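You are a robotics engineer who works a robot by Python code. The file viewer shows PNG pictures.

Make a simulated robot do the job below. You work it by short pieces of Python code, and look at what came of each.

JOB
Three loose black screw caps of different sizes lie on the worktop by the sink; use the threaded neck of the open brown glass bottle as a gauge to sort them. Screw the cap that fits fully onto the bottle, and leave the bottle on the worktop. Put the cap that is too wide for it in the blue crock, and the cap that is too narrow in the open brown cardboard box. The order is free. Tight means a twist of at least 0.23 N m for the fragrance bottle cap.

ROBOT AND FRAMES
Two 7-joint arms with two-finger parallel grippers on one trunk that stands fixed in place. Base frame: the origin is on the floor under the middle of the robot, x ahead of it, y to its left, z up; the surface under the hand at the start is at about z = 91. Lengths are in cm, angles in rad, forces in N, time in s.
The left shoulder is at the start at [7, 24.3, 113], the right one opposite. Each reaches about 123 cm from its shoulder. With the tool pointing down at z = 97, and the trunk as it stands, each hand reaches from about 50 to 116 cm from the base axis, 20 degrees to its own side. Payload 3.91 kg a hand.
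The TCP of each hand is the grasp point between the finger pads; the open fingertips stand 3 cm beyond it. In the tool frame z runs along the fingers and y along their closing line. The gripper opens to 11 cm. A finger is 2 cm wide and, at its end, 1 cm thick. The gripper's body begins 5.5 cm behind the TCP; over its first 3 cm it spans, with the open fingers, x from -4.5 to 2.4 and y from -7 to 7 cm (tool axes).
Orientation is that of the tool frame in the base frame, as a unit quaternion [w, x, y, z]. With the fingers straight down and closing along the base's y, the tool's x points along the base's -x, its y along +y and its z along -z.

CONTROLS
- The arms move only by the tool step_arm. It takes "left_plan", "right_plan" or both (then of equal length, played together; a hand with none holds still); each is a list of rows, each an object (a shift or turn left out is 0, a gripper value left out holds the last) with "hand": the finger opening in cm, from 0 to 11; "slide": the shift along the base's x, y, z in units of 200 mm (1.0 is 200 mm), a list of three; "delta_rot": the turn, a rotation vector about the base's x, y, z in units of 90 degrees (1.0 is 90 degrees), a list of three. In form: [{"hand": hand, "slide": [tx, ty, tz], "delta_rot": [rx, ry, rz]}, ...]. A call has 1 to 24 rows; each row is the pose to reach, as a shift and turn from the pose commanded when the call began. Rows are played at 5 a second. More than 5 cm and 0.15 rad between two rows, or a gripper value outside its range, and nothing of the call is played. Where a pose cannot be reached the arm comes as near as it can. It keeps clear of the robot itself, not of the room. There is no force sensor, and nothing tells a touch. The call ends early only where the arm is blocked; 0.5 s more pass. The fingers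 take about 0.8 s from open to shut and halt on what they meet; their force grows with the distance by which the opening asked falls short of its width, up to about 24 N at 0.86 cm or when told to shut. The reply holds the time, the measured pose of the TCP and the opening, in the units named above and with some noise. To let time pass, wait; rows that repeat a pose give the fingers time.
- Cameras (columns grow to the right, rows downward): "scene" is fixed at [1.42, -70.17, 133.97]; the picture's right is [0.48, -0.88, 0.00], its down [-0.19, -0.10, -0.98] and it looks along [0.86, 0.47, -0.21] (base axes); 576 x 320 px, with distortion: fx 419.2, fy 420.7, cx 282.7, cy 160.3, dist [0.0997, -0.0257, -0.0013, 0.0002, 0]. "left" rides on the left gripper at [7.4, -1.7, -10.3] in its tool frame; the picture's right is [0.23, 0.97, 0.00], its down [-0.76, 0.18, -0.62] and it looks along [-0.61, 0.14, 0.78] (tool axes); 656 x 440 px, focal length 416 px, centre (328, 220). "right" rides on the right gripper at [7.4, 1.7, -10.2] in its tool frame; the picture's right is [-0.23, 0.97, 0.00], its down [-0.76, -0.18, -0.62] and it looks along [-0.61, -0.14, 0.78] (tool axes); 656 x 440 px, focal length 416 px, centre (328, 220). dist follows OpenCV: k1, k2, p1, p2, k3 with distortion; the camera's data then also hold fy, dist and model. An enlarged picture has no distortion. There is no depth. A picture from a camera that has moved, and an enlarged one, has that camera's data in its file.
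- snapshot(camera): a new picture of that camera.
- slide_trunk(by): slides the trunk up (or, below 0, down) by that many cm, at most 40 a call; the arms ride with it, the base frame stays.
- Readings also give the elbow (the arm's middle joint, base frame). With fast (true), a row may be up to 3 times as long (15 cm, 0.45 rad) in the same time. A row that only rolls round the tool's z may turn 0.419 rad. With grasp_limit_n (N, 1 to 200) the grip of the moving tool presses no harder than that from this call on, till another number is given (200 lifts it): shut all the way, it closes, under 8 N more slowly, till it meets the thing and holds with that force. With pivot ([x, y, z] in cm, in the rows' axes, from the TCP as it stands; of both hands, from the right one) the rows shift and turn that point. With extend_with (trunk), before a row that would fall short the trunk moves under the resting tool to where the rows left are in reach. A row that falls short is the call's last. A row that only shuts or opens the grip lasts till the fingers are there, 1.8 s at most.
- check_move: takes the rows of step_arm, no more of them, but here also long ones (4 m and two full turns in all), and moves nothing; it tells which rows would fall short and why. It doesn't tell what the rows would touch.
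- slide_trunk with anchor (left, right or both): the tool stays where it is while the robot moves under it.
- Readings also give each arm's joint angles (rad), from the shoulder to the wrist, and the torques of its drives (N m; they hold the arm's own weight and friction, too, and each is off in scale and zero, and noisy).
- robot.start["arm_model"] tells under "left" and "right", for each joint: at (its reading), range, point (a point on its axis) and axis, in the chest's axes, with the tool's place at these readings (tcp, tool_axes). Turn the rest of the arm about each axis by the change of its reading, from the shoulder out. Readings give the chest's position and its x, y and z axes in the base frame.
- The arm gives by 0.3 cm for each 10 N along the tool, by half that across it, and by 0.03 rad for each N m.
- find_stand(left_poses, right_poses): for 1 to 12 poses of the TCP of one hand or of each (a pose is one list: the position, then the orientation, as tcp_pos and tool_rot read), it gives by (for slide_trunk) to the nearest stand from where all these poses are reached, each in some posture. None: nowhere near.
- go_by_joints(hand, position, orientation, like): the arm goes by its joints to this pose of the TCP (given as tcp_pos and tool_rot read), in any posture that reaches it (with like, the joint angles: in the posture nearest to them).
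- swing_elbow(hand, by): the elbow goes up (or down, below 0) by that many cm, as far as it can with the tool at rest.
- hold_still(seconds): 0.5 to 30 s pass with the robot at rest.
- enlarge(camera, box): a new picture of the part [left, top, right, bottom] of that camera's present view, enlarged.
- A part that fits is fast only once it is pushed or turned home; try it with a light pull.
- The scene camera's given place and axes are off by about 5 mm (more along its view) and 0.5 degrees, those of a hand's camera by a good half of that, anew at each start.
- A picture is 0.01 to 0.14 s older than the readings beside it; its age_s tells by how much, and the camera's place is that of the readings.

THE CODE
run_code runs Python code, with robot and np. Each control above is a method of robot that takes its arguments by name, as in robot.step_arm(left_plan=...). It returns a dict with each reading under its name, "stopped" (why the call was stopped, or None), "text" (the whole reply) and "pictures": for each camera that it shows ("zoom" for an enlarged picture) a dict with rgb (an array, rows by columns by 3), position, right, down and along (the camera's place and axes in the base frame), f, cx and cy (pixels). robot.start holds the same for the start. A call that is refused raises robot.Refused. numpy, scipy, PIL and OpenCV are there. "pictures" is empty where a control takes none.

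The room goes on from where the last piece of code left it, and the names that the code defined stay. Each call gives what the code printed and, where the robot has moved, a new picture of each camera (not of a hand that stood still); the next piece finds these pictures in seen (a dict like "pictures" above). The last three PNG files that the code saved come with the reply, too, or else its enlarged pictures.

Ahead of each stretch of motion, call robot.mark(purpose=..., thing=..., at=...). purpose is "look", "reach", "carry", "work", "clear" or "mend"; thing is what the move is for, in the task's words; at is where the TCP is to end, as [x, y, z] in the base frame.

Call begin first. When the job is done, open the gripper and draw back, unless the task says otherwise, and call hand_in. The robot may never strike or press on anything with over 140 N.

Request:
begin()

```text
The code runs in /workdir/runs/start0.
t: 0.0
left_tcp_pos: [87.41, 9.4, 135.66]
left_tool_rot: [-0.001, -0.001, 1.0, 0.001]
left_grip_width: 10.98
left_joint angles: [1.958, 0.387, -1.375, 1.164, -1.36, 2.012, -2.281]
left_joint torques: [69.88, -0.08, 13.2, -4.17, 0.05, -0.38, 0.44]
left_elbow: [54.19, 41.3, 133.01]
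right_tcp_pos: [51.79, -37.89, 136.48]
right_tool_rot: [0.0, 0.0, 1.0, 0.0]
right_grip_width: 11.0
right_joint angles: [-0.04, 2.192, 0.602, 1.995, -0.782, 1.717, -2.445]
right_joint torques: [22.01, 18.96, 9.17, -12.32, -0.14, 0.43, 0.24]
right_elbow: [11.44, -67.14, 146.0]
trunk travel left (down, up): [-57.5, 36.5]
chest position: [0.99, -0.38, 112.96]
chest axes: [[1.0, 0.0004, -0.0083], [-0.0004, 1.0, 0.0023], [0.0083, -0.0022, 1.0]]
at 0 s; pictures: scene, right, left
```

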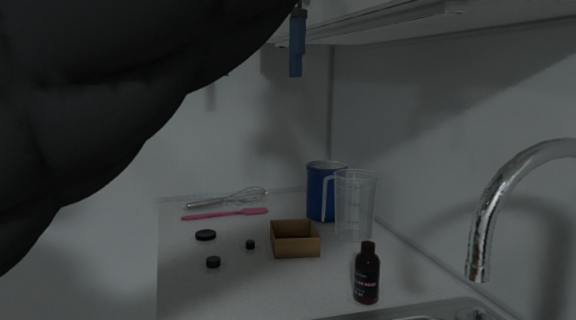

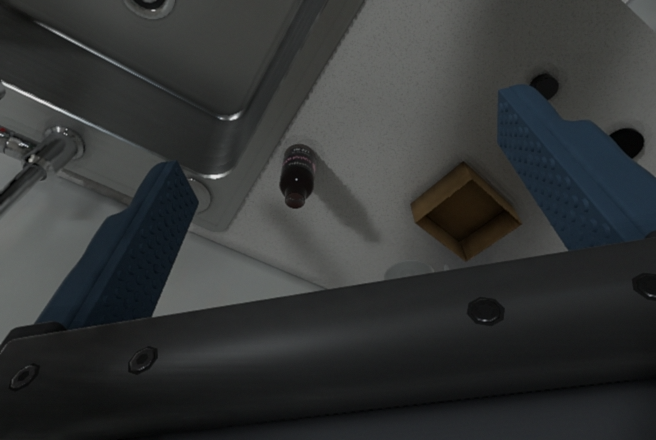

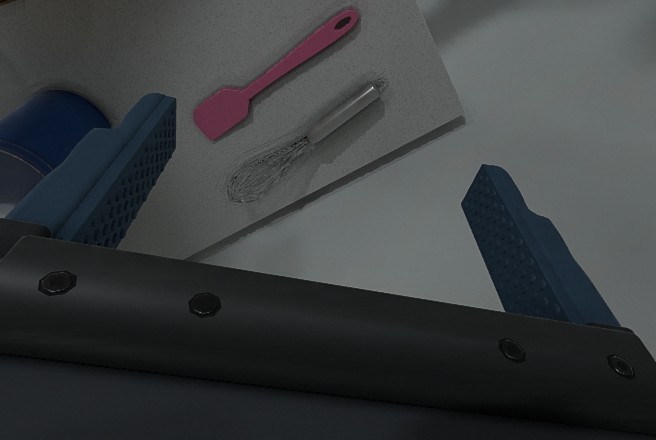

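```python
import numpy as np, cv2, json
from PIL import Image
S=robot.start
print(S.keys())
for k,p in S['pictures'].items():
    print(k,{kk:(v if kk!='rgb' else v.shape) for kk,v in p.items()})
print(json.dumps(S['arm_model'],default=lambda o:np.asarray(o).tolist()))
def save(p,name,gain=1.0,scale=1):
    im=p['rgb'] if isinstance(p,dict) else p
    im=(255*np.clip((im/255.)*gain,0,1)**0.7).astype(np.uint8)
    if scale!=1: im=cv2.resize(im,None,fx=scale,fy=scale,interpolation=cv2.INTER_CUBIC)
    Image.fromarray(im).save(name)
r=robot.enlarge(camera='scene',box=[170,140,410,320]); Z1=r['pictures']['zoom']; save(Z1,'z1.png',1.5)
print({kk:(v if kk!='rgb' else v.shape) for kk,v in Z1.items()})
r=robot.enlarge(camera='scene',box=[180,215,276,279]); Z2=r['pictures']['zoom']; save(Z2,'z2.png',1.5)
r=robot.enlarge(camera='scene',box=[320,232,416,312]); Z3=r['pictures']['zoom']; save(Z3,'z3.png',1.5)
```

```text
dict_keys(['stopped', 'text', 't', 'left_tcp_pos', 'left_tool_rot', 'left_grip_width', 'left_joint angles', 'left_joint torques', 'left_elbow', 'right_tcp_pos', 'right_tool_rot', 'right_grip_width', 'right_joint angles', 'right_joint torques', 'right_elbow', 'trunk travel left (down, up)', 'chest position', 'chest axes', 'pictures', 'arm_model'])
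scene {'position': array([  1.42, -70.17, 133.97]), 'right': array([ 0.4834, -0.8754,  0.    ]), 'down': array([-0.1866, -0.103 , -0.977 ]), 'along': array([ 0.8553,  0.4723, -0.2131]), 'f': 419.2, 'cx': 282.7, 'cy': 160.3, 'fy': 420.7, 'dist': array([ 0.0997, -0.0257, -0.0013,  0.0002,  0.    ]), 'model': 'radial', 'age_s': 0.023, 'rgb': (320, 576, 3)}
right {'position': array([ 44.48, -36.12, 146.77]), 'right': array([2.274e-01, 9.738e-01, 9.000e-04]), 'down': array([ 0.7614, -0.1784,  0.6233]), 'along': array([ 0.6071, -0.141 , -0.782 ]), 'f': 416.1, 'cx': 328.0, 'cy': 220.0, 'age_s': 0.034, 'rgb': (440, 656, 3)}
left {'position': array([ 80.12,   7.88, 145.85]), 'right': array([-2.289e-01,  9.734e-01,  9.000e-04]), 'down': array([0.7616, 0.1786, 0.6228]), 'along': array([ 0.6062,  0.1432, -0.7823]), 'f': 416.1, 'cx': 328.0, 'cy': 220.0, 'age_s': 0.045, 'rgb': (440, 656, 3)}
{"left": {"at": [1.95808, 0.38781, -1.37514, 1.16431, -1.35891, 2.01219, -2.28132], "range": [[-1.15192, 2.96706], [-0.40143, 2.56563], [-2.56563, 2.56563], [0.03491, 2.51327], [-2.86234, 2.86234], [-2.00713, 2.00713], [-3.00197, 3.00197]], "point": [[6.06, 15.84, 0.09], [6.06, 24.5, 0.07], [19.92, 30.65, 5.84], [53.25, 41.63, 20.52], [65.09, 33.33, 28.27], [84.89, 10.13, 43.16], [84.97, 10.11, 37.66]], "axis": [[0.0, -1.0, 0.0023], [-0.3854, 0.0021, 0.9227], [-0.8542, -0.3789, -0.356], [0.4459, -0.1819, -0.8764], [-0.5833, 0.6836, -0.4387], [0.7575, 0.6527, 0.0099], [-0.0158, 0.0032, 0.9999]], "slides": [false, false, false, false, false, false, false], "tcp": [85.19, 10.07, 24.16], "tool_axes": [[-0.9999, -0.0006, -0.0158], [-0.0005, 1.0, -0.0032], [0.0158, -0.0032, -0.9999]]}, "right": {"at": [-0.03997, 2.19126, 0.60249, 1.99543, -0.78173, 1.71705, -2.44486], "range": [[-1.15192, 2.96706], [-0.40143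, 2.56563], [-2.56563, 2.56563], [0.03491, 2.51327], [-2.86234, 2.86234], [-2.00713, 2.00713], [-3.00197, 3.00197]], "point": [[6.06, -15.33, 0.16], [6.06, -24.0, 0.18], [6.36, -37.17, 9.64], [10.16, -66.7, 33.32], [23.59, -58.78, 38.44], [49.25, -37.2, 43.71], [49.34, -37.22, 38.21]], "axis": [[0.0, -1.0, 0.0023], [-0.9995, 0.0001, 0.0316], [0.0184, -0.8123, 0.583], [-0.5453, 0.4806, 0.6868], [0.7561, 0.6358, 0.1553], [-0.642, 0.7666, -0.0127], [0.0156, -0.0035, -0.9999]], "slides": [false, false, false, false, false, false, false], "tcp": [49.55, -37.27, 24.71], "tool_axes": [[-0.9999, -0.0005, -0.0156], [-0.0004, 1.0, -0.0035], [0.0156, -0.0035, -0.9999]]}}
{'position': array([  1.42, -70.17, 133.97]), 'right': array([ 0.4834, -0.8754,  0.    ]), 'down': array([-0.1866, -0.103 , -0.977 ]), 'along': array([ 0.8553,  0.4723, -0.2131]), 'f': 755.8, 'cx': 275.0, 'cy': 36.4, 'age_s': 0.023, 'rgb': (320, 576, 3)}
at 0 s; pictures: z1.png, z2.png, z3.png
```

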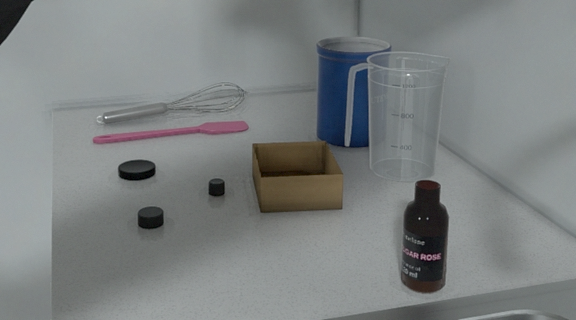

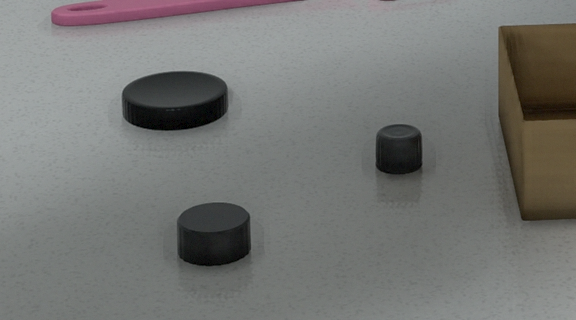

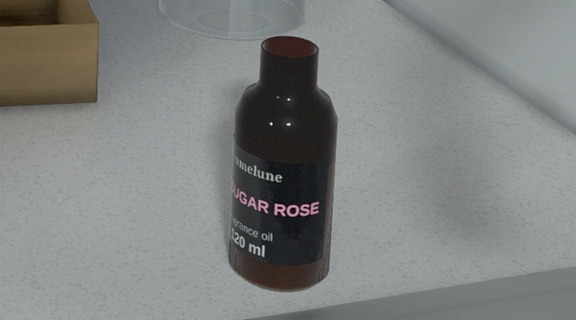

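```python
r=robot.enlarge(camera='right',box=[240,130,358,210]); R1=r['pictures']['zoom']; save(R1,'z1.png',1.8)
r=robot.enlarge(camera='right',box=[505,60,656,170]); R2=r['pictures']['zoom']; save(R2,'z2.png',1.8)
r=robot.enlarge(camera='right',box=[370,150,560,290]); R3=r['pictures']['zoom']; save(R3,'z3.png',1.8)
for p in (Z1,Z2,Z3,R1,R2,R3): print({kk:(v if kk!='rgb' else v.shape) for kk,v in p.items()})
```

```text
{'position': array([  1.42, -70.17, 133.97]), 'right': array([ 0.4834, -0.8754,  0.    ]), 'down': array([-0.1866, -0.103 , -0.977 ]), 'along': array([ 0.8553,  0.4723, -0.2131]), 'f': 755.8, 'cx': 275.0, 'cy': 36.4, 'age_s': 0.023, 'rgb': (320, 576, 3)}
{'position': array([  1.42, -70.17, 133.97]), 'right': array([ 0.4834, -0.8754,  0.    ]), 'down': array([-0.1866, -0.103 , -0.977 ]), 'along': array([ 0.8553,  0.4723, -0.2131]), 'f': 2118.7, 'cx': 562.6, 'cy': -274.0, 'age_s': 0.023, 'rgb': (320, 576, 3)}
{'position': array([  1.42, -70.17, 133.97]), 'right': array([ 0.4834, -0.8754,  0.    ]), 'down': array([-0.1866, -0.103 , -0.977 ]), 'along': array([ 0.8553,  0.4723, -0.2131]), 'f': 1702.6, 'cx': -54.3, 'cy': -287.2, 'age_s': 0.023, 'rgb': (320, 576, 3)}
{'position': array([ 44.48, -36.12, 146.77]), 'right': array([2.274e-01, 9.738e-01, 9.000e-04]), 'down': array([ 0.7614, -0.1784,  0.6233]), 'along': array([ 0.6071, -0.141 , -0.782 ]), 'f': 2288.5, 'cx': 487.5, 'cy': 495.0, 'age_s': 0.034, 'rgb': (440, 656, 3)}
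{'position': array([ 44.48, -36.12, 146.77]), 'right': array([2.274e-01, 9.738e-01, 9.000e-04]), 'down': array([ 0.7614, -0.1784,  0.6233]), 'along': array([ 0.6071, -0.141 , -0.782 ]), 'f': 1664.4, 'cx': -656.0, 'cy': 640.0, 'age_s': 0.034, 'rgb': (440, 656, 3)}
{'position': array([ 44.48, -36.12, 146.77]), 'right': array([2.274e-01, 9.738e-01, 9.000e-04]), 'down': array([ 0.7614, -0.1784,  0.6233]), 'along': array([ 0.6071, -0.141 , -0.782 ]), 'f': 1307.7, 'cx': -102.6, 'cy': 220.0, 'age_s': 0.034, 'rgb': (440, 656, 3)}
at 0 s; pictures: z1.png, z2.png, z3.png
```

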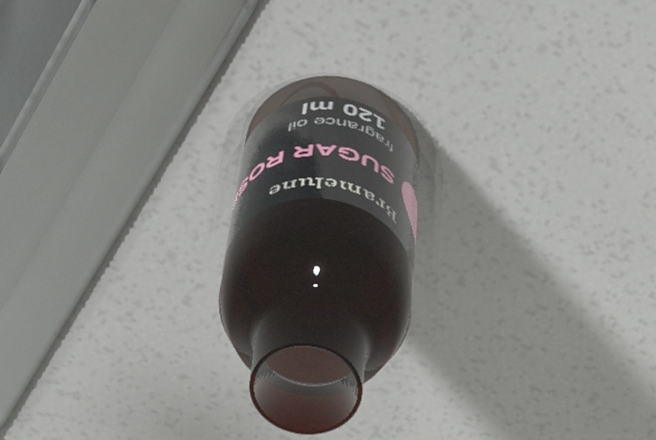

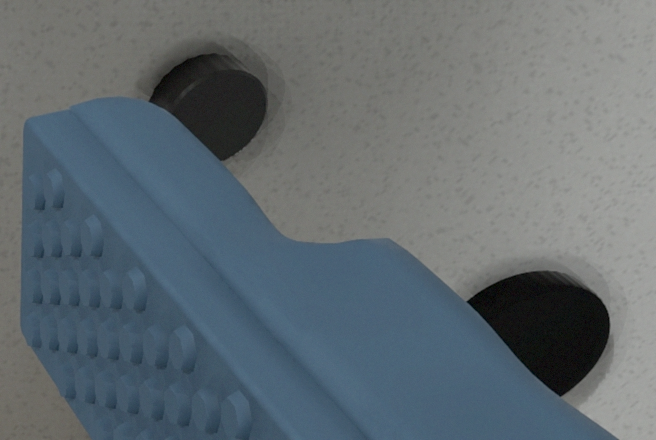

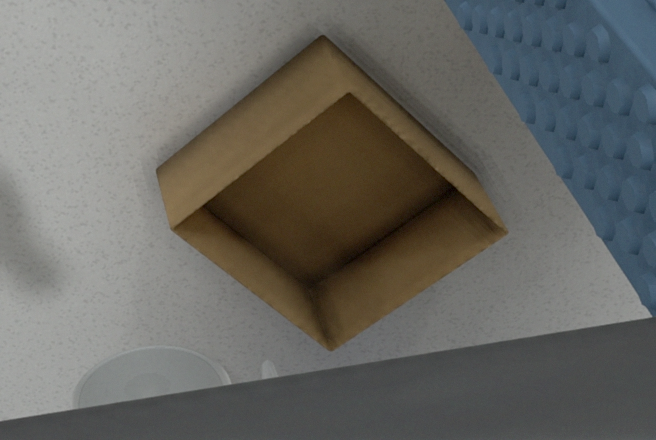

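```python
from scipy.spatial.transform import Rotation as Rot
from scipy.optimize import least_squares
np.set_printoptions(precision=3,suppress=True,linewidth=150)
def ray(p,u,v):
    if 'dist' in p and p.get('dist') is not None:
        K=np.array([[p['f'],0,p['cx']],[0,p['fy'],p['cy']],[0,0,1]])
        x,y=cv2.undistortPoints(np.array([[[u,v]]],float),K,np.array(p['dist']))[0,0]
    else: x,y=(u-p['cx'])/p['f'],(v-p['cy'])/p['f']
    d=p['along']+x*p['right']+y*p['down']
    return np.array(p['position'],float),d/np.linalg.norm(d)
def onz(p,u,v,z):
    o,d=ray(p,u,v); return o+d*(z-o[2])/d[2]
def tri(*obs):
    A=np.zeros((3,3));b=np.zeros(3);rs=[]
    for p,u,v in obs:
        o,d=ray(p,u,v);M=np.eye(3)-np.outer(d,d);A+=M;b+=M@o;rs.append((o,M))
    X=np.linalg.solve(A,b)
    return X,[round(float(np.linalg.norm(M@(X-o))),2) for o,M in rs]
def proj(p,X):
    X=np.atleast_2d(X)-p['position']
    x=X@p['right']/(X@p['along']);y=X@p['down']/(X@p['along'])
    if p.get('dist') is not None:
        k1,k2,p1,p2,k3=p['dist'];r2=x*x+y*y;s=1+k1*r2+k2*r2*r2
        x,y=x*s+2*p1*x*y+p2*(r2+2*x*x),y*s+p1*(r2+2*y*y)+2*p2*x*y
    return np.c_[p['cx']+p['f']*x,p['cy']+p.get('fy',p['f'])*y]
def dep(p,X): return (np.array(X)-p['position'])@p['along']
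B,e=tri((Z3,290,47),(R1,306,389));print('bottle mouth',B,e, 58*dep(Z3,B)/Z3['f'],113*dep(R1,B)/R1['f'])
M,e=tri((Z2,213.5,217),(R2,220,115));print('mid cap top',M,e,73*dep(Z2,M)/Z2['f'])
for nm,a,b in [('box near-left top',(260,177),(350,93)),('box near-right top',(343,175),(173,230)),('far right',(326,142),(331,351)),('far left',(252,144),(508,232)),('nl bottom',(262,211),(323,35)),('nr bottom',(342,208),(157,170))]:
    print(nm,tri((Z1,*a),(R3,*b)))
L0=S['pictures']['left'];SC=S['pictures']['scene'];R0=S['pictures']['right']
print('spat hole',tri((Z2,87,7),(L0,343,21)))
for z in (91,):
    print('table edge',onz(Z1,52,110,z),onz(Z1,52,319,z),onz(L0,465,117,z),onz(L0,417,0,z),onz(L0,187,258,z))
    print('bottle bottom front',onz(Z3,278,291,z),onz(R1,335,76,z))
    for nm,(u,v) in dict(big=(176,129),mid=(214,265),small=(399,173)).items(): print(nm,onz(Z2,u,v,z))
    print('crock',onz(Z1,345,147,z),'jug',onz(Z1,403,180,z),onz(R3,152,392,z))
r=robot.enlarge(camera='scene',box=[290,150,400,250]); Z4=r['pictures']['zoom']; save(Z4,'z1.png',1.5)
r=robot.enlarge(camera='left',box=[0,60,180,240]); L1=r['pictures']['zoom']; save(L1,'z2.png',2.5)
save(SC,'z3.png',1.8,2)
```

```text
bottle mouth [ 75.592 -47.913 101.205] [0.01, 0.01] 2.757058391428279 2.774163650608379
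mid cap top [ 72.363 -12.194  91.252] [0.44, 0.44] 3.347756407280147
box near-left top (array([ 82.62 , -22.933,  94.381]), [0.11, 0.11])
box near-right top (array([ 89.467, -31.92 ,  93.965]), [0.1, 0.1])
far right (array([100.658, -24.102,  93.635]), [0.14, 0.14])
far left (array([ 93.672, -15.038,  93.959]), [0.22, 0.22])
nl bottom (array([ 82.355, -23.145,  89.636]), [0.31, 0.31])
nr bottom (array([ 88.989, -32.022,  89.375]), [0.15, 0.15])
spat hole (array([92.179, 12.464, 90.808]), [0.21, 0.21])
table edge [98.236 30.279 91.   ] [ 49.181 -18.756  91.   ] [100.176  32.457  91.   ] [87.748 20.562 91.   ] [137.055  -4.994  91.   ]
bottle bottom front [ 71.312 -49.156  91.   ] [ 72.642 -46.9    91.   ]
big [80.222 -4.203 91.   ]
mid [ 69.209 -15.241  91.   ]
small [ 81.226 -17.059  91.   ]
crock [106.744 -24.777  91.   ] jug [ 98.596 -37.357  91.   ] [104.368 -34.118  91.   ]
at 0 s; pictures: z1.png, z2.png, z3.png
```

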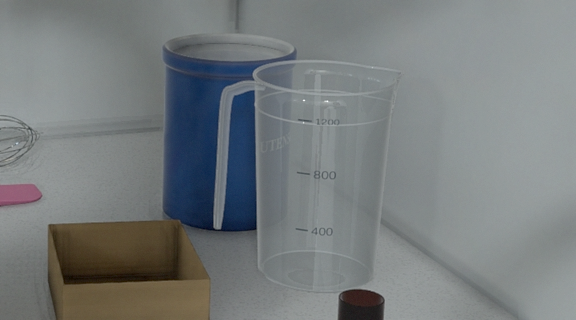

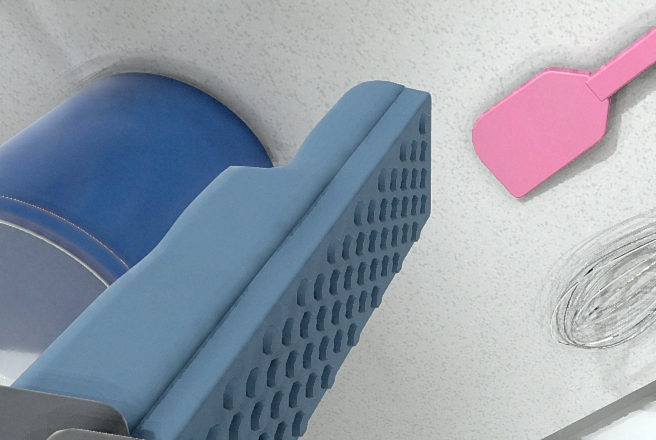

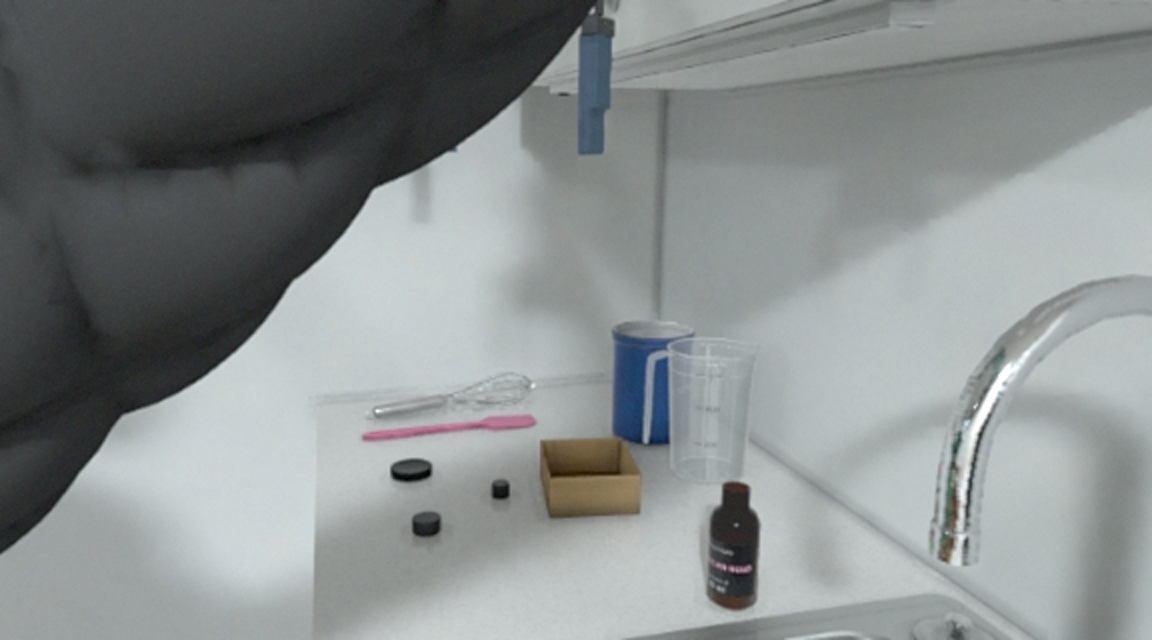

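```python
z0=90.0
def onplane(p,u,v,n,c):
    o,d=ray(p,u,v); n=np.array(n,float); return o+d*(c-o@n)/(d@n)
print('edge',onz(Z1,52,110,z0),onz(Z1,52,319,z0),onz(L0,465,117,z0),onz(L0,417,0,z0),onz(L0,187,258,z0))
print('back wall',onz(SC,377,220,z0),onz(SC,500,308,z0),onz(R0,215,240,z0),onz(R0,330,288,z0))
print('sink rim',onz(R0,365,0,z0),onz(R0,232,222,z0),onz(R0,210,232,z0),onz(R0,20,160,z0))
print('tap base',onz(R0,62,148,z0+1), 'soap', onz(R0,192,195,z0+.5))
for nm,(u,v),w in [('big',(176,129),106),('mid',(214,265),73),('small',(399,173),46)]:
    P=onz(Z2,u,v,z0); d=w*dep(Z2,P)/Z2['f']; dirn=(P-Z2['position'])[:2]; dirn/=np.linalg.norm(dirn)
    d=d*(1+d/2/100); print(nm,P[:2]+dirn*d/2,d)
P=onz(Z4,228,231,z0); print('crock front',P,134*dep(Z4,P)/Z4['f'])
r=robot.enlarge(camera='scene',box=[250,0,576,180]); Z5=r['pictures']['zoom']; save(Z5,'z1.png',1.8,2)
save(R0,'z2.png',2.2,2); save(L0,'z3.png',2.2,2)
T=[]
for i in range(8):
    r=robot.snapshot(camera='scene'); T.append(r.get('left_joint torques'))
print(r['text']); print(T)
```

```text
edge [100.489  32.616  90.   ] [ 50.293 -17.559  90.   ] [100.542  32.905  90.   ] [87.887 20.793 90.   ] [138.093  -5.229  90.   ]
back wall [118.823 -37.324  90.   ] [ 84.76  -70.347  90.   ] [ 88.395 -67.364  90.   ] [105.631 -49.932  90.   ]
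sink rim [ 55.96  -34.081  90.   ] [ 85.155 -62.824  90.   ] [ 86.416 -67.488  90.   ] [ 65.885 -90.518  90.   ]
tap base [ 65.148 -82.008  91.   ] soap [ 77.911 -66.911  90.5  ]
big [84.228 -0.849] 5.666371582313023
mid [ 72.082 -12.913] 3.335549446446277
small [ 84.042 -15.185] 2.3031204669697276
crock front [109.711 -24.907  90.   ] 12.241030950807714
taken
[None, None, None, None, None, None, None, None]
at 0 s; pictures: z1.png, z2.png, z3.png
```

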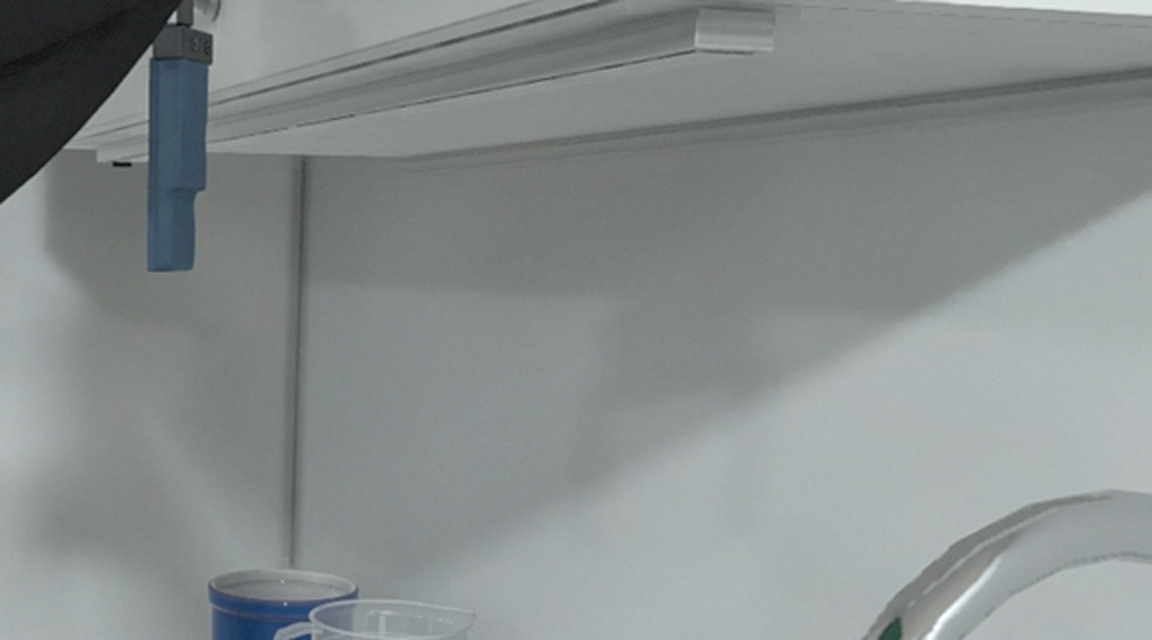

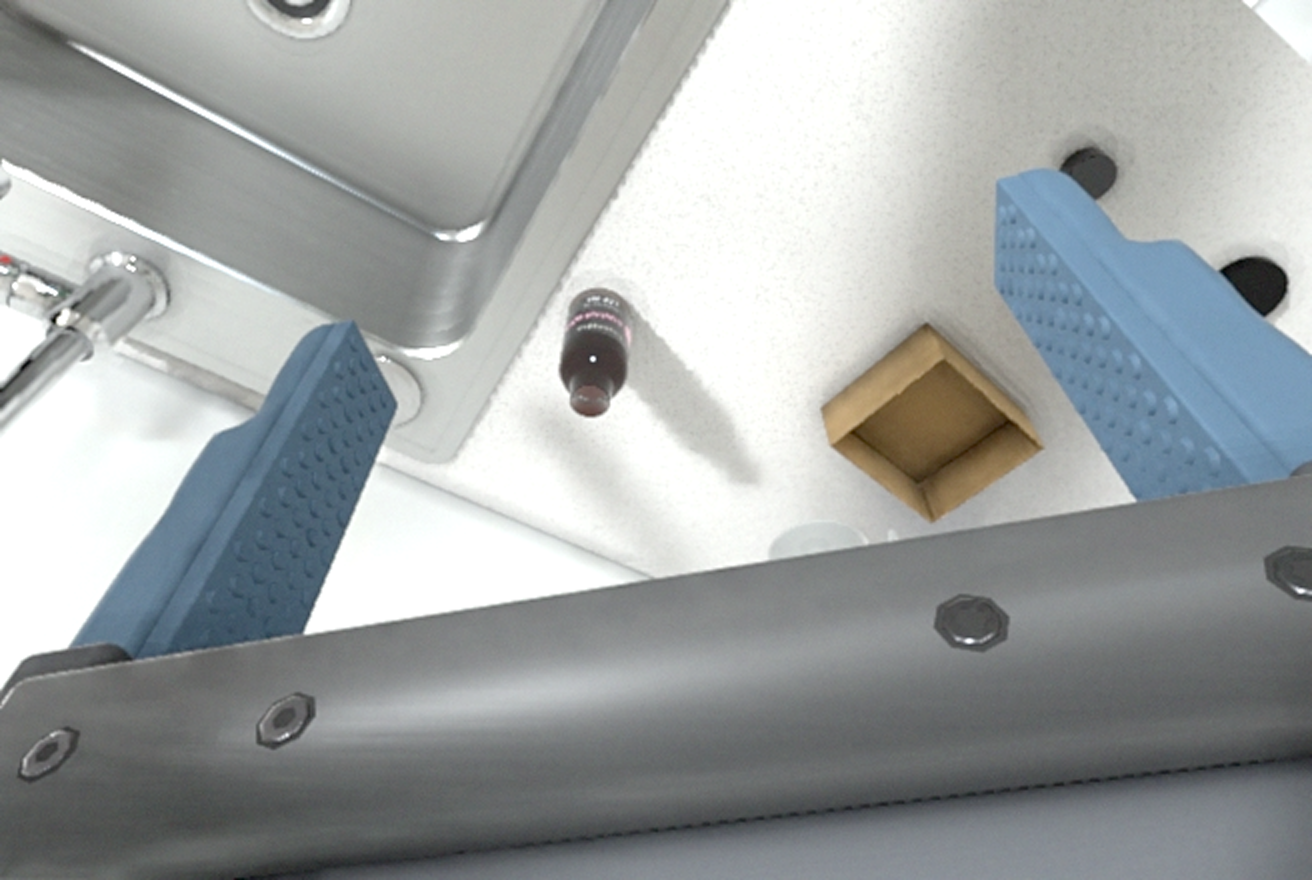

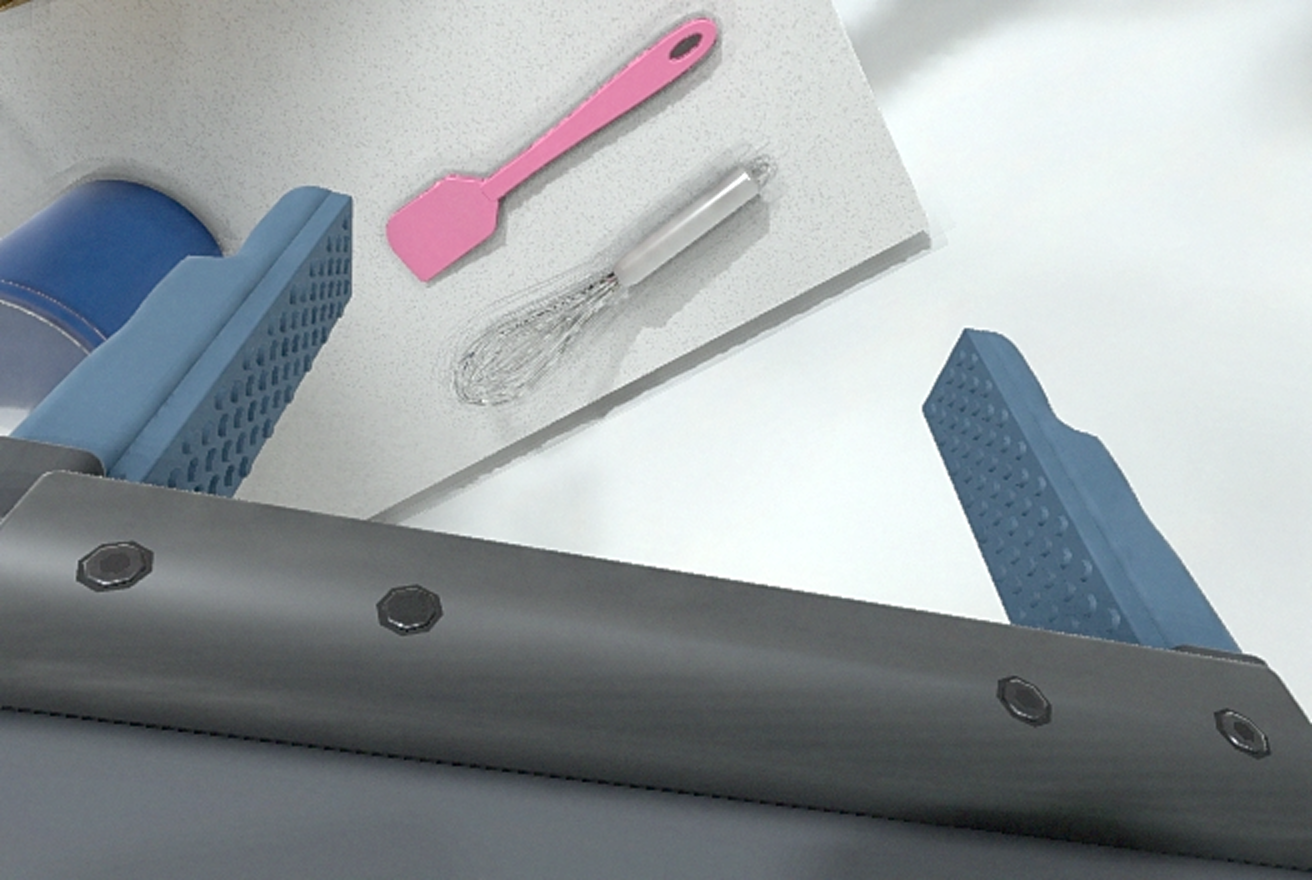

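```python
U=np.array([1,1,0])/2**.5; V=np.array([1,-1,0])/2**.5
def uvz(P): P=np.array(P); return np.array([P@U,P@V,P[2]])
print('cab far: ',[uvz(onplane(Z5,u/2,v/2,U,94.3)) for u,v in [(60,150),(100,162),(304,155)]])
print('cab back: ',[uvz(onplane(Z5,u/2,v/2,V,110.2)) for u,v in [(420,158),(800,110),(1150,68)]])
for zc in (146,148):
  print('front',[uvz(onz(Z5,u/2,v/2,zc)) for u,v in [(210,108),(600,0),(900,2),(1150,15)]],'rail',[uvz(onz(Z5,u/2,v/2,zc-1.5)) for u,v in [(697,50),(772,52)]])
print('spout',[onplane(SC,u,v,U,-11.9) for u,v in [(478,281),(485,200),(520,160),(570,140)]])
# crock
Cc=np.array([109.711,-24.907])+6.2*np.array([.923,.385]); print('crock c',Cc)
n=np.array([.923,.385,0]);print('rim',onplane(Z4,230,46,n,Cc@n[:2]))
print('jug', onz(Z4,315,292,90), onplane(Z4,327,75,n,np.array([105,-35.5])@n[:2]))
for c,rad,z in [((115.4,-22.5),6.3,106.2),((115.4,-22.5),6.2,90)]:
    t=np.linspace(0,2*np.pi,60);P=np.c_[c[0]+rad*np.cos(t),c[1]+rad*np.sin(t),z+0*t]
AM=S['arm_model']
def fk(side,q,rd=None):
    m=AM[side]; Rm=np.eye(3); t=np.zeros(3); pts=[];axs=[]
    for i in range(7):
        a=np.array(m['axis'][i]);a/=np.linalg.norm(a);p=np.array(m['point'][i])
        pts.append(Rm@p+t);axs.append(Rm@a)
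        Ri=Rot.from_rotvec(a*(q[i]-m['at'][i])).as_matrix()
        t=Rm@(p-Ri@p)+t; Rm=Rm@Ri
    rd=rd or S
    C=np.array(rd['chest axes']).T; c=np.array(rd['chest position'])
    return C@(Rm@np.array(m['tcp'])+t)+c, C@Rm@np.array(m['tool_axes']).T, np.array(pts)@C.T+c, np.array(axs)@C.T
for s in ('left','right'):
    p,Rm,pts,_=fk(s,S[s+'_joint angles']); print(p,S[s+'_tcp_pos'],pts[3],S[s+'_elbow'],pts[5])
```

```text
cab far:  [array([ 94.3  ,  85.522, 142.037]), array([ 94.3  ,  89.396, 141.003]), array([ 94.3  , 110.105, 141.939])]
cab back:  [array([ 69.639, 110.2  , 140.472]), array([ 24.349, 110.2  , 140.842]), array([  3.309, 110.2  , 140.924])]
front [array([ 92.659,  99.743, 146.   ]), array([ 24.175,  97.172, 146.   ]), array([ 20.436, 112.583, 146.   ]), array([ 20.488, 129.397, 146.   ])] rail [array([ 29.896, 107.357, 144.5  ]), array([ 29.512, 112.129, 144.5  ])]
front [array([116.146, 107.909, 148.   ]), array([ 36.276, 104.911, 148.   ]), array([ 31.915, 122.884, 148.   ]), array([ 31.976, 142.494, 148.   ])] rail [array([ 44.808, 118.133, 146.5  ]), array([ 44.351, 123.812, 146.5  ])]
spout [array([ 51.11 , -67.939, 110.319]), array([ 51.047, -67.876, 119.839]), array([ 53.79 , -70.62 , 124.033]), array([ 58.153, -74.982, 125.898])]
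crock c [115.434 -22.52 ]
rim [115.35  -22.319 105.921]
jug [100.274 -36.595  90.   ] [104.93  -35.331 107.001]
[ 86.391   9.622 136.434] [87.41, 9.4, 135.66] [ 54.408  41.185 133.136] [54.19, 41.3, 133.01] [ 86.234   9.63  155.436]
[ 50.782 -37.69  137.179] [51.79, -37.89, 136.48] [ 11.456 -67.126 146.072] [11.44, -67.14, 146.0] [ 50.639 -37.649 156.182]
at 0 s; pictures: none, as the robot has not moved
```

```python
def q2R(q): return Rot.from_quat([q[1],q[2],q[3],q[0]])
def R2q(R): x,y,z,w=R.as_quat(); return [w,x,y,z]
DOWN=Rot.from_matrix(np.array([[-1,0,0],[0,1,0],[0,0,-1.]]))
def Rz(a): return Rot.from_rotvec([0,0,a])
def Ry(a): return Rot.from_rotvec([0,a,0])
def ori(az,tilt,roll):
    # tool leans 'tilt' from straight down toward azimuth az; roll = turn (ccw from above) about the tool's axis
    return Rz(az)*Ry(-tilt)*Rz(roll)*DOWN
CMD={s:[np.array(S[s+'_tcp_pos'],float),DOWN,11.0] for s in ('left','right')}
LAST=S
def rows(side,poses):
    p0,R0_,_=CMD[side]; out=[]
    for p,R,g in poses:
        out.append({'hand':float(g),'slide':[float(x) for x in (np.array(p)-p0)/20],'delta_rot':[float(x) for x in (R*R0_.inv()).as_rotvec()/(np.pi/2)]})
    return out
def steps(side,poses):
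    P=[CMD[side]]+list(poses)
    return max(np.linalg.norm(np.array(a[0])-b[0]) for a,b in zip(P[1:],P[:-1])),max((a[1]*b[1].inv()).magnitude() for a,b in zip(P[1:],P[:-1]))
def ease(n,a=0.2):
    t=(np.arange(n)+.5)/n; v=np.minimum(1,np.minimum(t,1-t)/a); s=np.cumsum(v); return s/s[-1]
def sim(side,poses,q=None,every=3):
    q=np.array(LAST[side+'_joint angles'] if q is None else q,float); rg=np.array(AM[side]['range'])
    off=np.array(LAST[side+'_tcp_pos'])-fk(side,LAST[side+'_joint angles'],LAST)[0]
    for k,(p,R,g) in enumerate(poses):
        for it in range(30):
            t,Rm,pts,ax=fk(side,q,LAST)
            e=np.r_[(np.array(p)-off-t)/100,(R*Rot.from_matrix(Rm).inv()).as_rotvec()*.3]
            J=np.vstack([np.cross(ax,t-pts).T/100,ax.T*.3])
            q=np.clip(q+J.T@np.linalg.solve(J@J.T+1e-4*np.eye(6),e),rg[:,0],rg[:,1])
        if k%every==every-1 or k==len(poses)-1: print(k,np.array(p).round(1),q.round(2),'elbow',pts[3].round(0),'wrist',pts[5].round(0),'err',round(np.linalg.norm(e)*100,2))
    return q
def bez(pts,s):
    pts=[np.array(p,float) for p in pts]
    while len(pts)>1: pts=[a*(1-s)+b*s for a,b in zip(pts[:-1],pts[1:])]
    return pts[0]
D=np.pi/180
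n=24; ss=ease(n,0.12)
Lp=[(bez([CMD['left'][0],[74,-10,122],[72.2,-12.6,102]],s),ori(0,0,175*D*s),11-4.5*s) for s in ss]
AZ=-15*D; TIL=75*D
Rhold=ori(AZ,TIL,-np.pi); zh=Rhold.apply([0,0,1]); print(Rhold.as_matrix())
pre=np.array([75.6,-47.9,95.5])-zh*11+[0,0,2]
Rp=[(bez([CMD['right'][0],[58,-42,118],pre],s),ori(AZ*s,TIL*s,-np.pi*s),11-2*s) for s in ss]
print(steps('left',Lp),steps('right',Rp))
ql=sim('left',Lp); qr=sim('right',Rp)
print(robot.check_move(left_plan=rows('left',Lp),right_plan=rows('right',Rp))['text'])
```

```text
[[ 0.25  -0.259  0.933]
 [-0.067 -0.966 -0.25 ]
 [ 0.966  0.    -0.259]]
(np.float64(2.4506098934034806), 0.14458348833089163) (np.float64(1.880680259819269), 0.1725066317806919)
2 [ 85.5   6.6 133.6] [ 1.95  0.39 -1.4   1.24 -1.32  1.98 -1.98] elbow [ 55.  41. 133.] wrist [ 84.   7. 153.] err 0.0
5 [ 82.2   1.8 129.5] [ 1.94  0.38 -1.43  1.37 -1.28  1.9  -1.43] elbow [ 55.  41. 132.] wrist [ 81.   2. 149.] err 0.0
8 [ 79.3  -2.3 125.1] [ 1.93  0.37 -1.48  1.47 -1.25  1.82 -0.9 ] elbow [ 55.  40. 131.] wrist [ 78.  -2. 145.] err 0.0
11 [ 76.9  -5.8 120.4] [ 1.92  0.35 -1.53  1.54 -1.24  1.73 -0.39] elbow [ 56.  39. 131.] wrist [ 76.  -6. 140.] err 0.0
14 [ 75.   -8.6 115.5] [ 1.91  0.33 -1.6   1.61 -1.25  1.64  0.1 ] elbow [ 56.  38. 130.] wrist [ 74.  -8. 135.] err 0.0
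17 [ 73.5 -10.7 110.3] [ 1.9   0.31 -1.67  1.65 -1.26  1.55  0.58] elbow [ 57.  37. 130.] wrist [ 73. -10. 130.] err 0.0
20 [ 72.5 -12.1 104.9] [ 1.89  0.29 -1.74  1.69 -1.28  1.47  1.04] elbow [ 58.  36. 129.] wrist [ 72. -12. 125.] err 0.0
23 [ 72.2 -12.6 102. ] [ 1.88  0.28 -1.78  1.7  -1.29  1.42  1.28] elbow [ 58.  35. 128.] wrist [ 71. -12. 122.] err 0.0
2 [ 52.7 -38.5 133.8] [ 0.    2.18  0.53  2.05 -0.86  1.61 -2.2 ] elbow [ 10. -68. 145.] wrist [ 50. -38. 153.] err 0.0
5 [ 54.5 -39.6 128.5] [ 0.08  2.15  0.39  2.16 -1.03  1.38 -1.7 ] elbow [  8. -69. 144.] wrist [ 48. -39. 147.] err 0.0
8 [ 56.4 -40.7 123.4] [ 0.14  2.15  0.23  2.27 -1.25  1.16 -1.14] elbow [  6. -69. 143.] wrist [ 47. -40. 141.] err 0.0
11 [ 58.3 -41.8 118.2] [ 0.15  2.15  0.1   2.36 -1.57  0.96 -0.49] elbow [  6. -69. 143.] wrist [ 46. -40. 134.] err 0.0
14 [ 60.2 -42.8 113.1] [ 0.08  2.05  0.04  2.43 -2.01  0.94  0.23] elbow [  9. -72. 138.] wrist [ 45. -40. 126.] err 0.0
17 [ 62.2 -43.7 108. ] [-0.08  1.83  0.11  2.46 -2.43  1.08  0.81] elbow [ 12. -77. 127.] wrist [ 45. -40. 119.] err 0.0
20 [ 64.3 -44.7 103. ] [-0.41  1.73  0.28  2.46 -2.85  1.14  1.41] elbow [ 14. -78. 121.] wrist [ 46. -40. 110.] err 0.0
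23 [ 65.3 -45.2 100.3] [-0.82  1.69  0.61  2.44 -2.86  1.18  1.69] elbow [ 15. -78. 116.] wrist [ 46. -40. 106.] err 6.72
right hand would fall short: row 21, 22, 23, 24 (row 21: joint 2, 7 at its end (1 is at the shoulder); short by 0.8 cm and 2.025 rad; another posture of the arm reaches the last pose; with extend_with the robot looks for a place from which the rows are in reach)
at 0 s; pictures: scene
```

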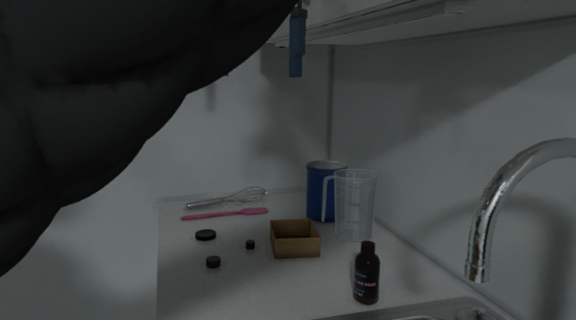

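```python
def go(left=None,right=None,**kw):
    global LAST
    a={}
    if left is not None: a['left_plan']=rows('left',left)
    if right is not None: a['right_plan']=rows('right',right)
    r=robot.step_arm(**a,**kw); LAST=r
    for s,P in (('left',left),('right',right)):
        if P is not None:
            CMD[s]=[np.array(P[-1][0],float),P[-1][1],P[-1][2]]
            print(s,'pos',r[s+'_tcp_pos'],'err',(np.array(r[s+'_tcp_pos'])-CMD[s][0]).round(2),'rot err',(q2R(r[s+'_tool_rot'])*CMD[s][1].inv()).as_rotvec().round(3),'w',r[s+'_grip_width'],'\n  q',r[s+'_joint angles'],'tq',r[s+'_joint torques'],'elbow',r[s+'_elbow'])
    if r['stopped']: print('STOPPED',r['stopped'],r['text'])
    return r
def chk(left=None,right=None):
    a={}
    if left is not None: a['left_plan']=rows('left',left); print('L',steps('left',left))
    if right is not None: a['right_plan']=rows('right',right); print('R',steps('right',right))
    t=robot.check_move(**a)['text']; print(t); return t
ss=ease(16,0.25)
Rp=[(bez([CMD['right'][0],[70,-15,122],[72.2,-12.6,101]],s),DOWN,11-4.5*s) for s in ss]
sim('right',Rp,every=4); t=chk(right=Rp)
if 'short' not in t or 'no row' in t.lower():
    robot.mark(purpose='reach',thing='middle-sized cap',at=[72.2,-12.6,93.3])
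    r1=go(right=Rp); print(r1['text'])
```

```text
3 [ 57.4 -30.8 131.5] [-0.2   2.32  0.64  2.   -0.77  1.54 -2.4 ] elbow [ 18. -62. 150.] wrist [ 56. -31. 151.] err 0.0
7 [ 66.  -20.1 120.4] [-0.47  2.53  0.69  1.96 -0.8   1.27 -2.32] elbow [ 30. -54. 152.] wrist [ 65. -20. 140.] err 0.0
11 [ 71.  -14.  107.8] [-0.78  2.57  0.84  1.93 -1.01  1.18 -2.15] elbow [ 42. -51. 145.] wrist [ 70. -14. 128.] err 0.09
15 [ 72.2 -12.6 101. ] [-0.93  2.57  0.89  1.92 -1.13  1.16 -2.07] elbow [ 46. -51. 139.] wrist [ 71. -12. 121.] err 0.01
R (np.float64(4.769279539349732), 0.0)
every row is in reach
right pos [72.14, -12.62, 101.26] err [-0.06 -0.02  0.26] rot err [0.    0.002 0.   ] w 6.5 
  q [-0.93, 2.553, 0.909, 1.93, -1.147, 1.166, -2.063] tq [54.04, 3.83, 11.93, -6.96, 0.01, 0.32, 0.24] elbow [45.83, -51.95, 139.36]
t: 4.3
left_tcp_pos: [87.41, 9.42, 135.67]
left_tool_rot: [-0.001, 0.0, 1.0, 0.001]
left_grip_width: 10.98
left_joint angles: [1.962, 0.389, -1.374, 1.171, -1.356, 2.014, -2.274]
left_joint torques: [72.22, 1.49, 12.56, -5.02, -0.02, -0.45, 0.41]
left_elbow: [54.27, 41.48, 133.25]
right_tcp_pos: [72.14, -12.62, 101.26]
right_tool_rot: [-0.001, 0.0, 1.0, 0.0]
right_grip_width: 6.5
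right_joint angles: [-0.93, 2.553, 0.909, 1.93, -1.147, 1.166, -2.063]
right_joint torques: [54.04, 3.83, 11.93, -6.96, 0.01, 0.32, 0.24]
right_elbow: [45.83, -51.95, 139.36]
right joints allow a turn about the tool's z of: [5.061, -0.873]
trunk travel left (down, up): [-57.5, 36.5]
chest position: [1.18, -0.06, 112.81]
chest axes: [[0.9999, 0.0, -0.0107], [0.0, 1.0, 0.0007], [0.0107, -0.0007, 0.9999]]
at 4 s; pictures: scene, right
```

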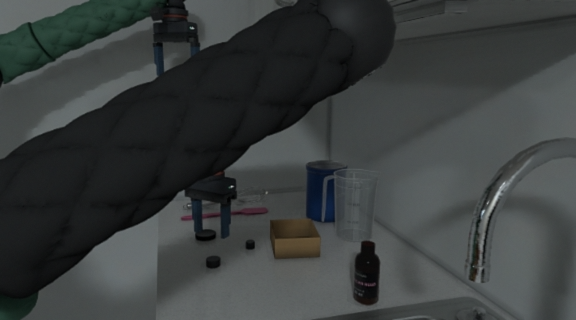

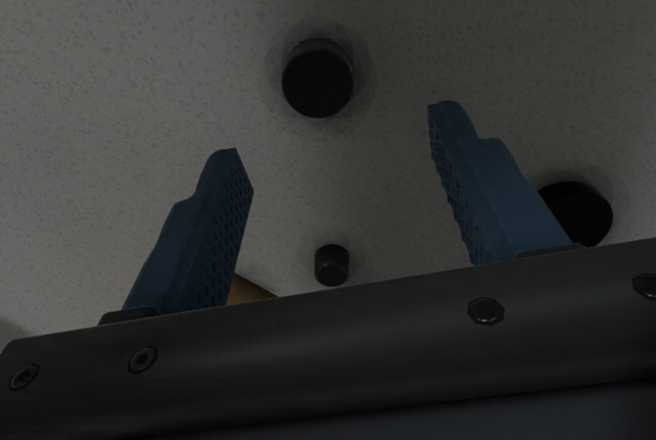

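```python
RA=r1['pictures']['right']
r=robot.enlarge(camera='right',box=[250,25,390,130]); A1=r['pictures']['zoom']; save(A1,'z1.png',3)
r=robot.enlarge(camera='right',box=[190,70,490,270]); A2=r['pictures']['zoom']
def mark(p,pts,name,gain=3,scale=1):
    im=(255*np.clip((p['rgb']/255.)*gain,0,1)**0.7).astype(np.uint8)
    im=cv2.resize(im,None,fx=scale,fy=scale,interpolation=cv2.INTER_CUBIC)
    for u,v in proj(p,pts):
        cv2.circle(im,(int(round(u*scale)),int(round(v*scale))),1,(255,0,0),-1)
    Image.fromarray(im).save(name)
def tool(rd,side): return np.array(rd[side+'_tcp_pos']),q2R(rd[side+'_tool_rot'])
tp,tR=tool(r1,'right')
tips=np.array([[x,y,3] for x in (-1,1) for y in (-3.25,3.25)])
mark(A2,tp+tR.apply(tips),'z2.png',3,2)
r=robot.enlarge(camera='scene',box=[160,165,304,275]); A3=r['pictures']['zoom']; mark(A3,tp+tR.apply(tips),'z3.png',2,2)
print(proj(A2,tp+tR.apply(tips))*2)
print(tR.inv().apply(RA['position']-tp))
```

```text
Traceback (most recent call last):
  File "code8", line 2, in <module>
    RA=r1['pictures']['right']
       ~~~~~~~~~~~~~~^^^^^^^^^
KeyError: 'right'
at 4 s; pictures: none, as the robot has not moved
```

```python
RA=seen['right']
r=robot.enlarge(camera='right',box=[250,25,390,130]); A1=r['pictures']['zoom']; save(A1,'z1.png',3)
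r=robot.enlarge(camera='right',box=[190,70,490,270]); A2=r['pictures']['zoom']
def mark(p,pts,name,gain=3,scale=1):
    im=(255*np.clip((p['rgb']/255.)*gain,0,1)**0.7).astype(np.uint8)
    im=cv2.resize(im,None,fx=scale,fy=scale,interpolation=cv2.INTER_CUBIC)
    for u,v in proj(p,pts):
        cv2.circle(im,(int(round(u*scale)),int(round(v*scale))),1,(255,0,0),-1)
    Image.fromarray(im).save(name)
def tool(rd,side): return np.array(rd[side+'_tcp_pos']),q2R(rd[side+'_tool_rot'])
tp,tR=tool(r1,'right')
tips=np.array([[x,y,3] for x in (-1,1) for y in (-3.25,3.25)])
mark(A2,tp+tR.apply(tips),'z2.png',3,2)
r=robot.enlarge(camera='scene',box=[160,165,304,275]); A3=r['pictures']['zoom']; mark(A3,tp+tR.apply(tips),'z3.png',2,2)
print(proj(A2,tp+tR.apply(tips))*2)
print(tR.inv().apply(RA['position']-tp),RA['position'],A1['position'],A2['position'],r.keys())
```

```text
[[260.333 556.835]
 [995.899 412.643]
 [177.078 362.821]
 [970.733 193.39 ]]
[  7.4     1.85  -10.205] [ 64.76 -10.77 111.48] [ 64.76 -10.77 111.48] [ 64.76 -10.77 111.48] dict_keys(['stopped', 'text', '2.94 times; it has an f, cx and cy of its own', 'pictures'])
at 4 s; pictures: z1.png, z2.png, z3.png
```

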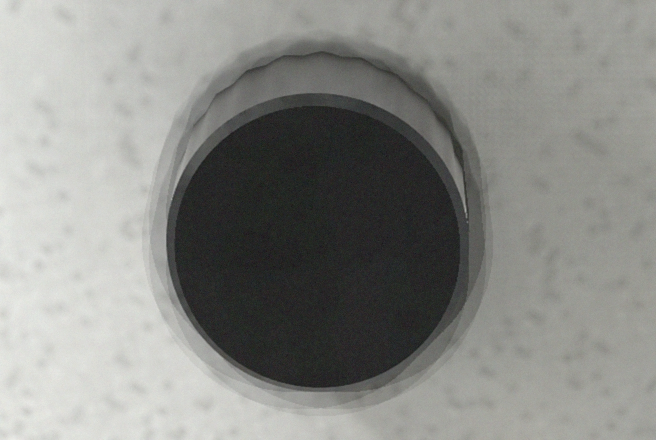

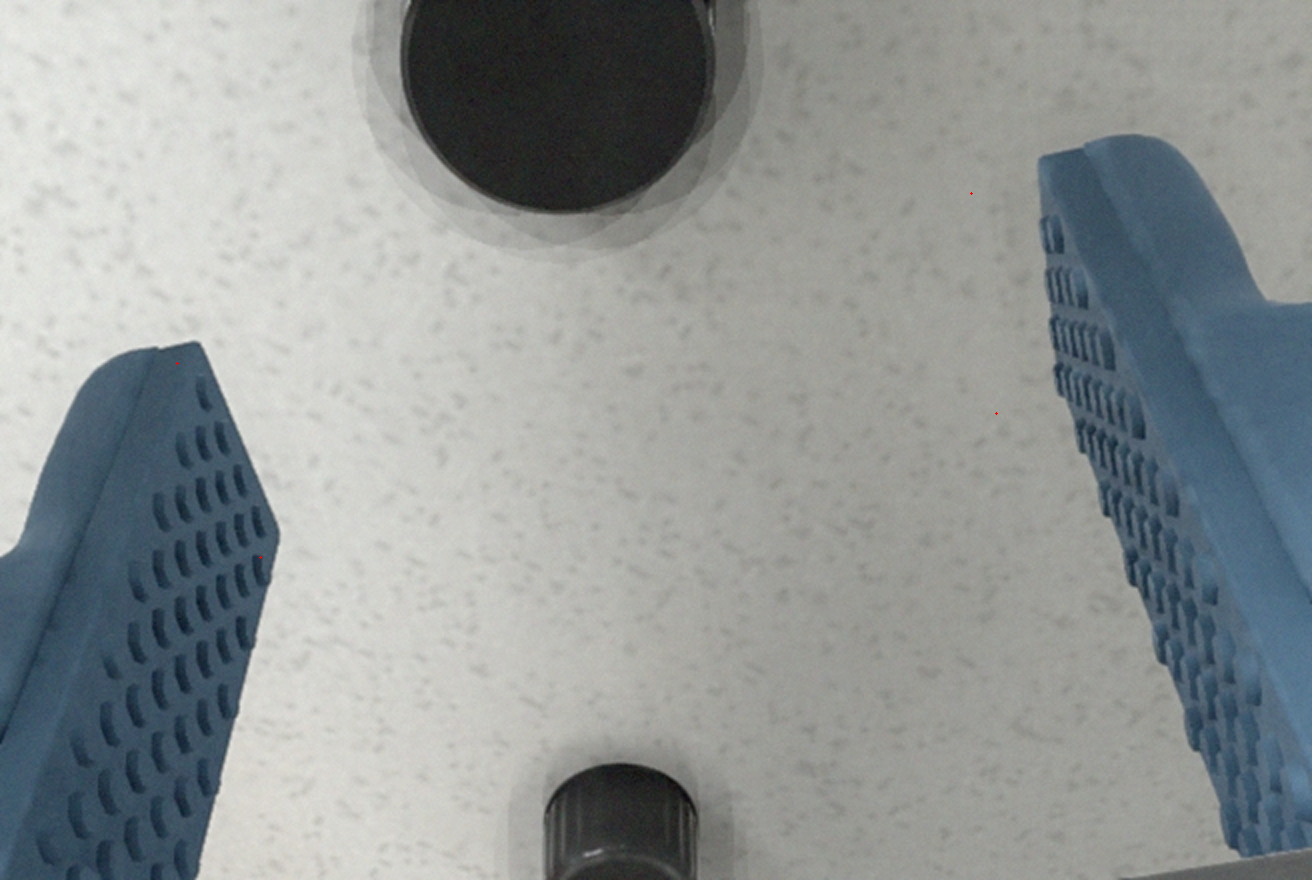

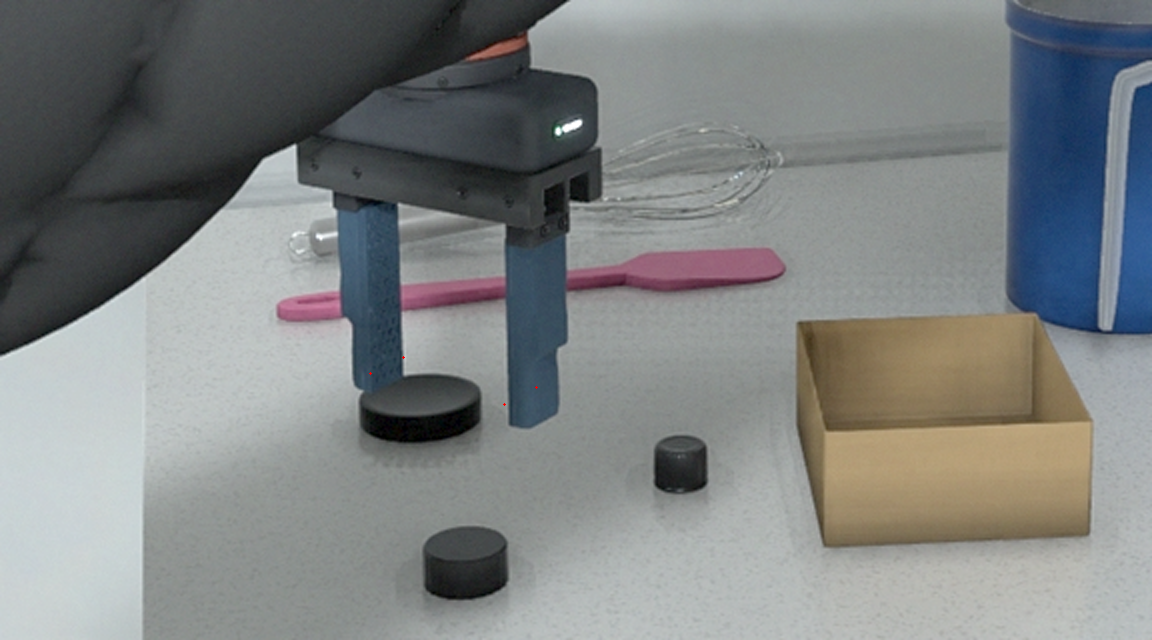

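```python
def ortho(p,x0,x1,y0,y1,z,res=40):
    xs=np.arange(x0,x1,1/res);ys=np.arange(y0,y1,1/res)
    X,Y=np.meshgrid(xs,ys);uv=proj(p,np.c_[X.ravel(),Y.ravel(),np.full(X.size,z)])
    g=cv2.cvtColor(p['rgb'],cv2.COLOR_RGB2GRAY).astype(np.float32)
    return cv2.remap(g,uv[:,0].reshape(X.shape).astype(np.float32)-.5,uv[:,1].reshape(X.shape).astype(np.float32)-.5,cv2.INTER_LINEAR,borderValue=np.nan)
def hp(g): 
    g=np.nan_to_num(g,nan=np.nanmean(g)); return np.clip(cv2.GaussianBlur(g,(0,0),2)/cv2.GaussianBlur(g,(0,0),12)-1,-.06,.06)
r=robot.enlarge(camera='right',box=[330,0,656,220]); A4=r['pictures']['zoom']
r=robot.enlarge(camera='right',box=[0,0,328,220]); A5=r['pictures']['zoom']
r=robot.enlarge(camera='right',box=[200,100,290,220]); A6=r['pictures']['zoom']; save(A6,'z1.png',3)
r=robot.enlarge(camera='right',box=[400,80,490,200]); A7=r['pictures']['zoom']; save(A7,'z2.png',3)
MATCH=[]
zt=90.5
for pa,pb,cs in [(R2,A4,[(70,-7),(73,-6),(76,-3),(72,-3),(76,-7),(70,-1)]),(R3,A5,[(78,-25),(76,-23),(79,-29),(75,-27)])]:
  for cx,cy in cs:
    a=ortho(pa,cx-1.5,cx+1.5,cy-1.5,cy+1.5,zt); b=ortho(pb,cx-2.8,cx+2.8,cy-2.8,cy+2.8,zt)
    if np.isnan(a).mean()>.2 or np.isnan(b).mean()>.4: print(cx,cy,'out');continue
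    m=cv2.matchTemplate(hp(b),hp(a),cv2.TM_CCOEFF_NORMED);_,mx,_,loc=cv2.minMaxLoc(m)
    d=np.array(loc)/40-1.3; print(cx,cy,round(mx,2),d)
    if mx>.45:
        o=((pa,*proj(pa,[cx,cy,zt])[0]),(pb,*proj(pb,[cx+d[0],cy+d[1],zt])[0])); MATCH.append(o); print('   ',tri(*o))
```

```text
70 -7 out
73 -6 0.82 [-0.15  -0.475]
    (array([72.288, -6.762, 91.924]), [0.01, 0.01])
76 -3 0.59 [-0.1 -0.4]
    (array([75.037, -3.985, 92.171]), [0.02, 0.02])
72 -3 0.87 [-0.175 -0.4  ]
    (array([71.275, -3.923, 92.042]), [0.04, 0.04])
76 -7 0.17 [0.5   0.125]
70 -1 out
78 -25 out
76 -23 out
79 -29 out
75 -27 out
at 4 s; pictures: z1.png, z2.png
```

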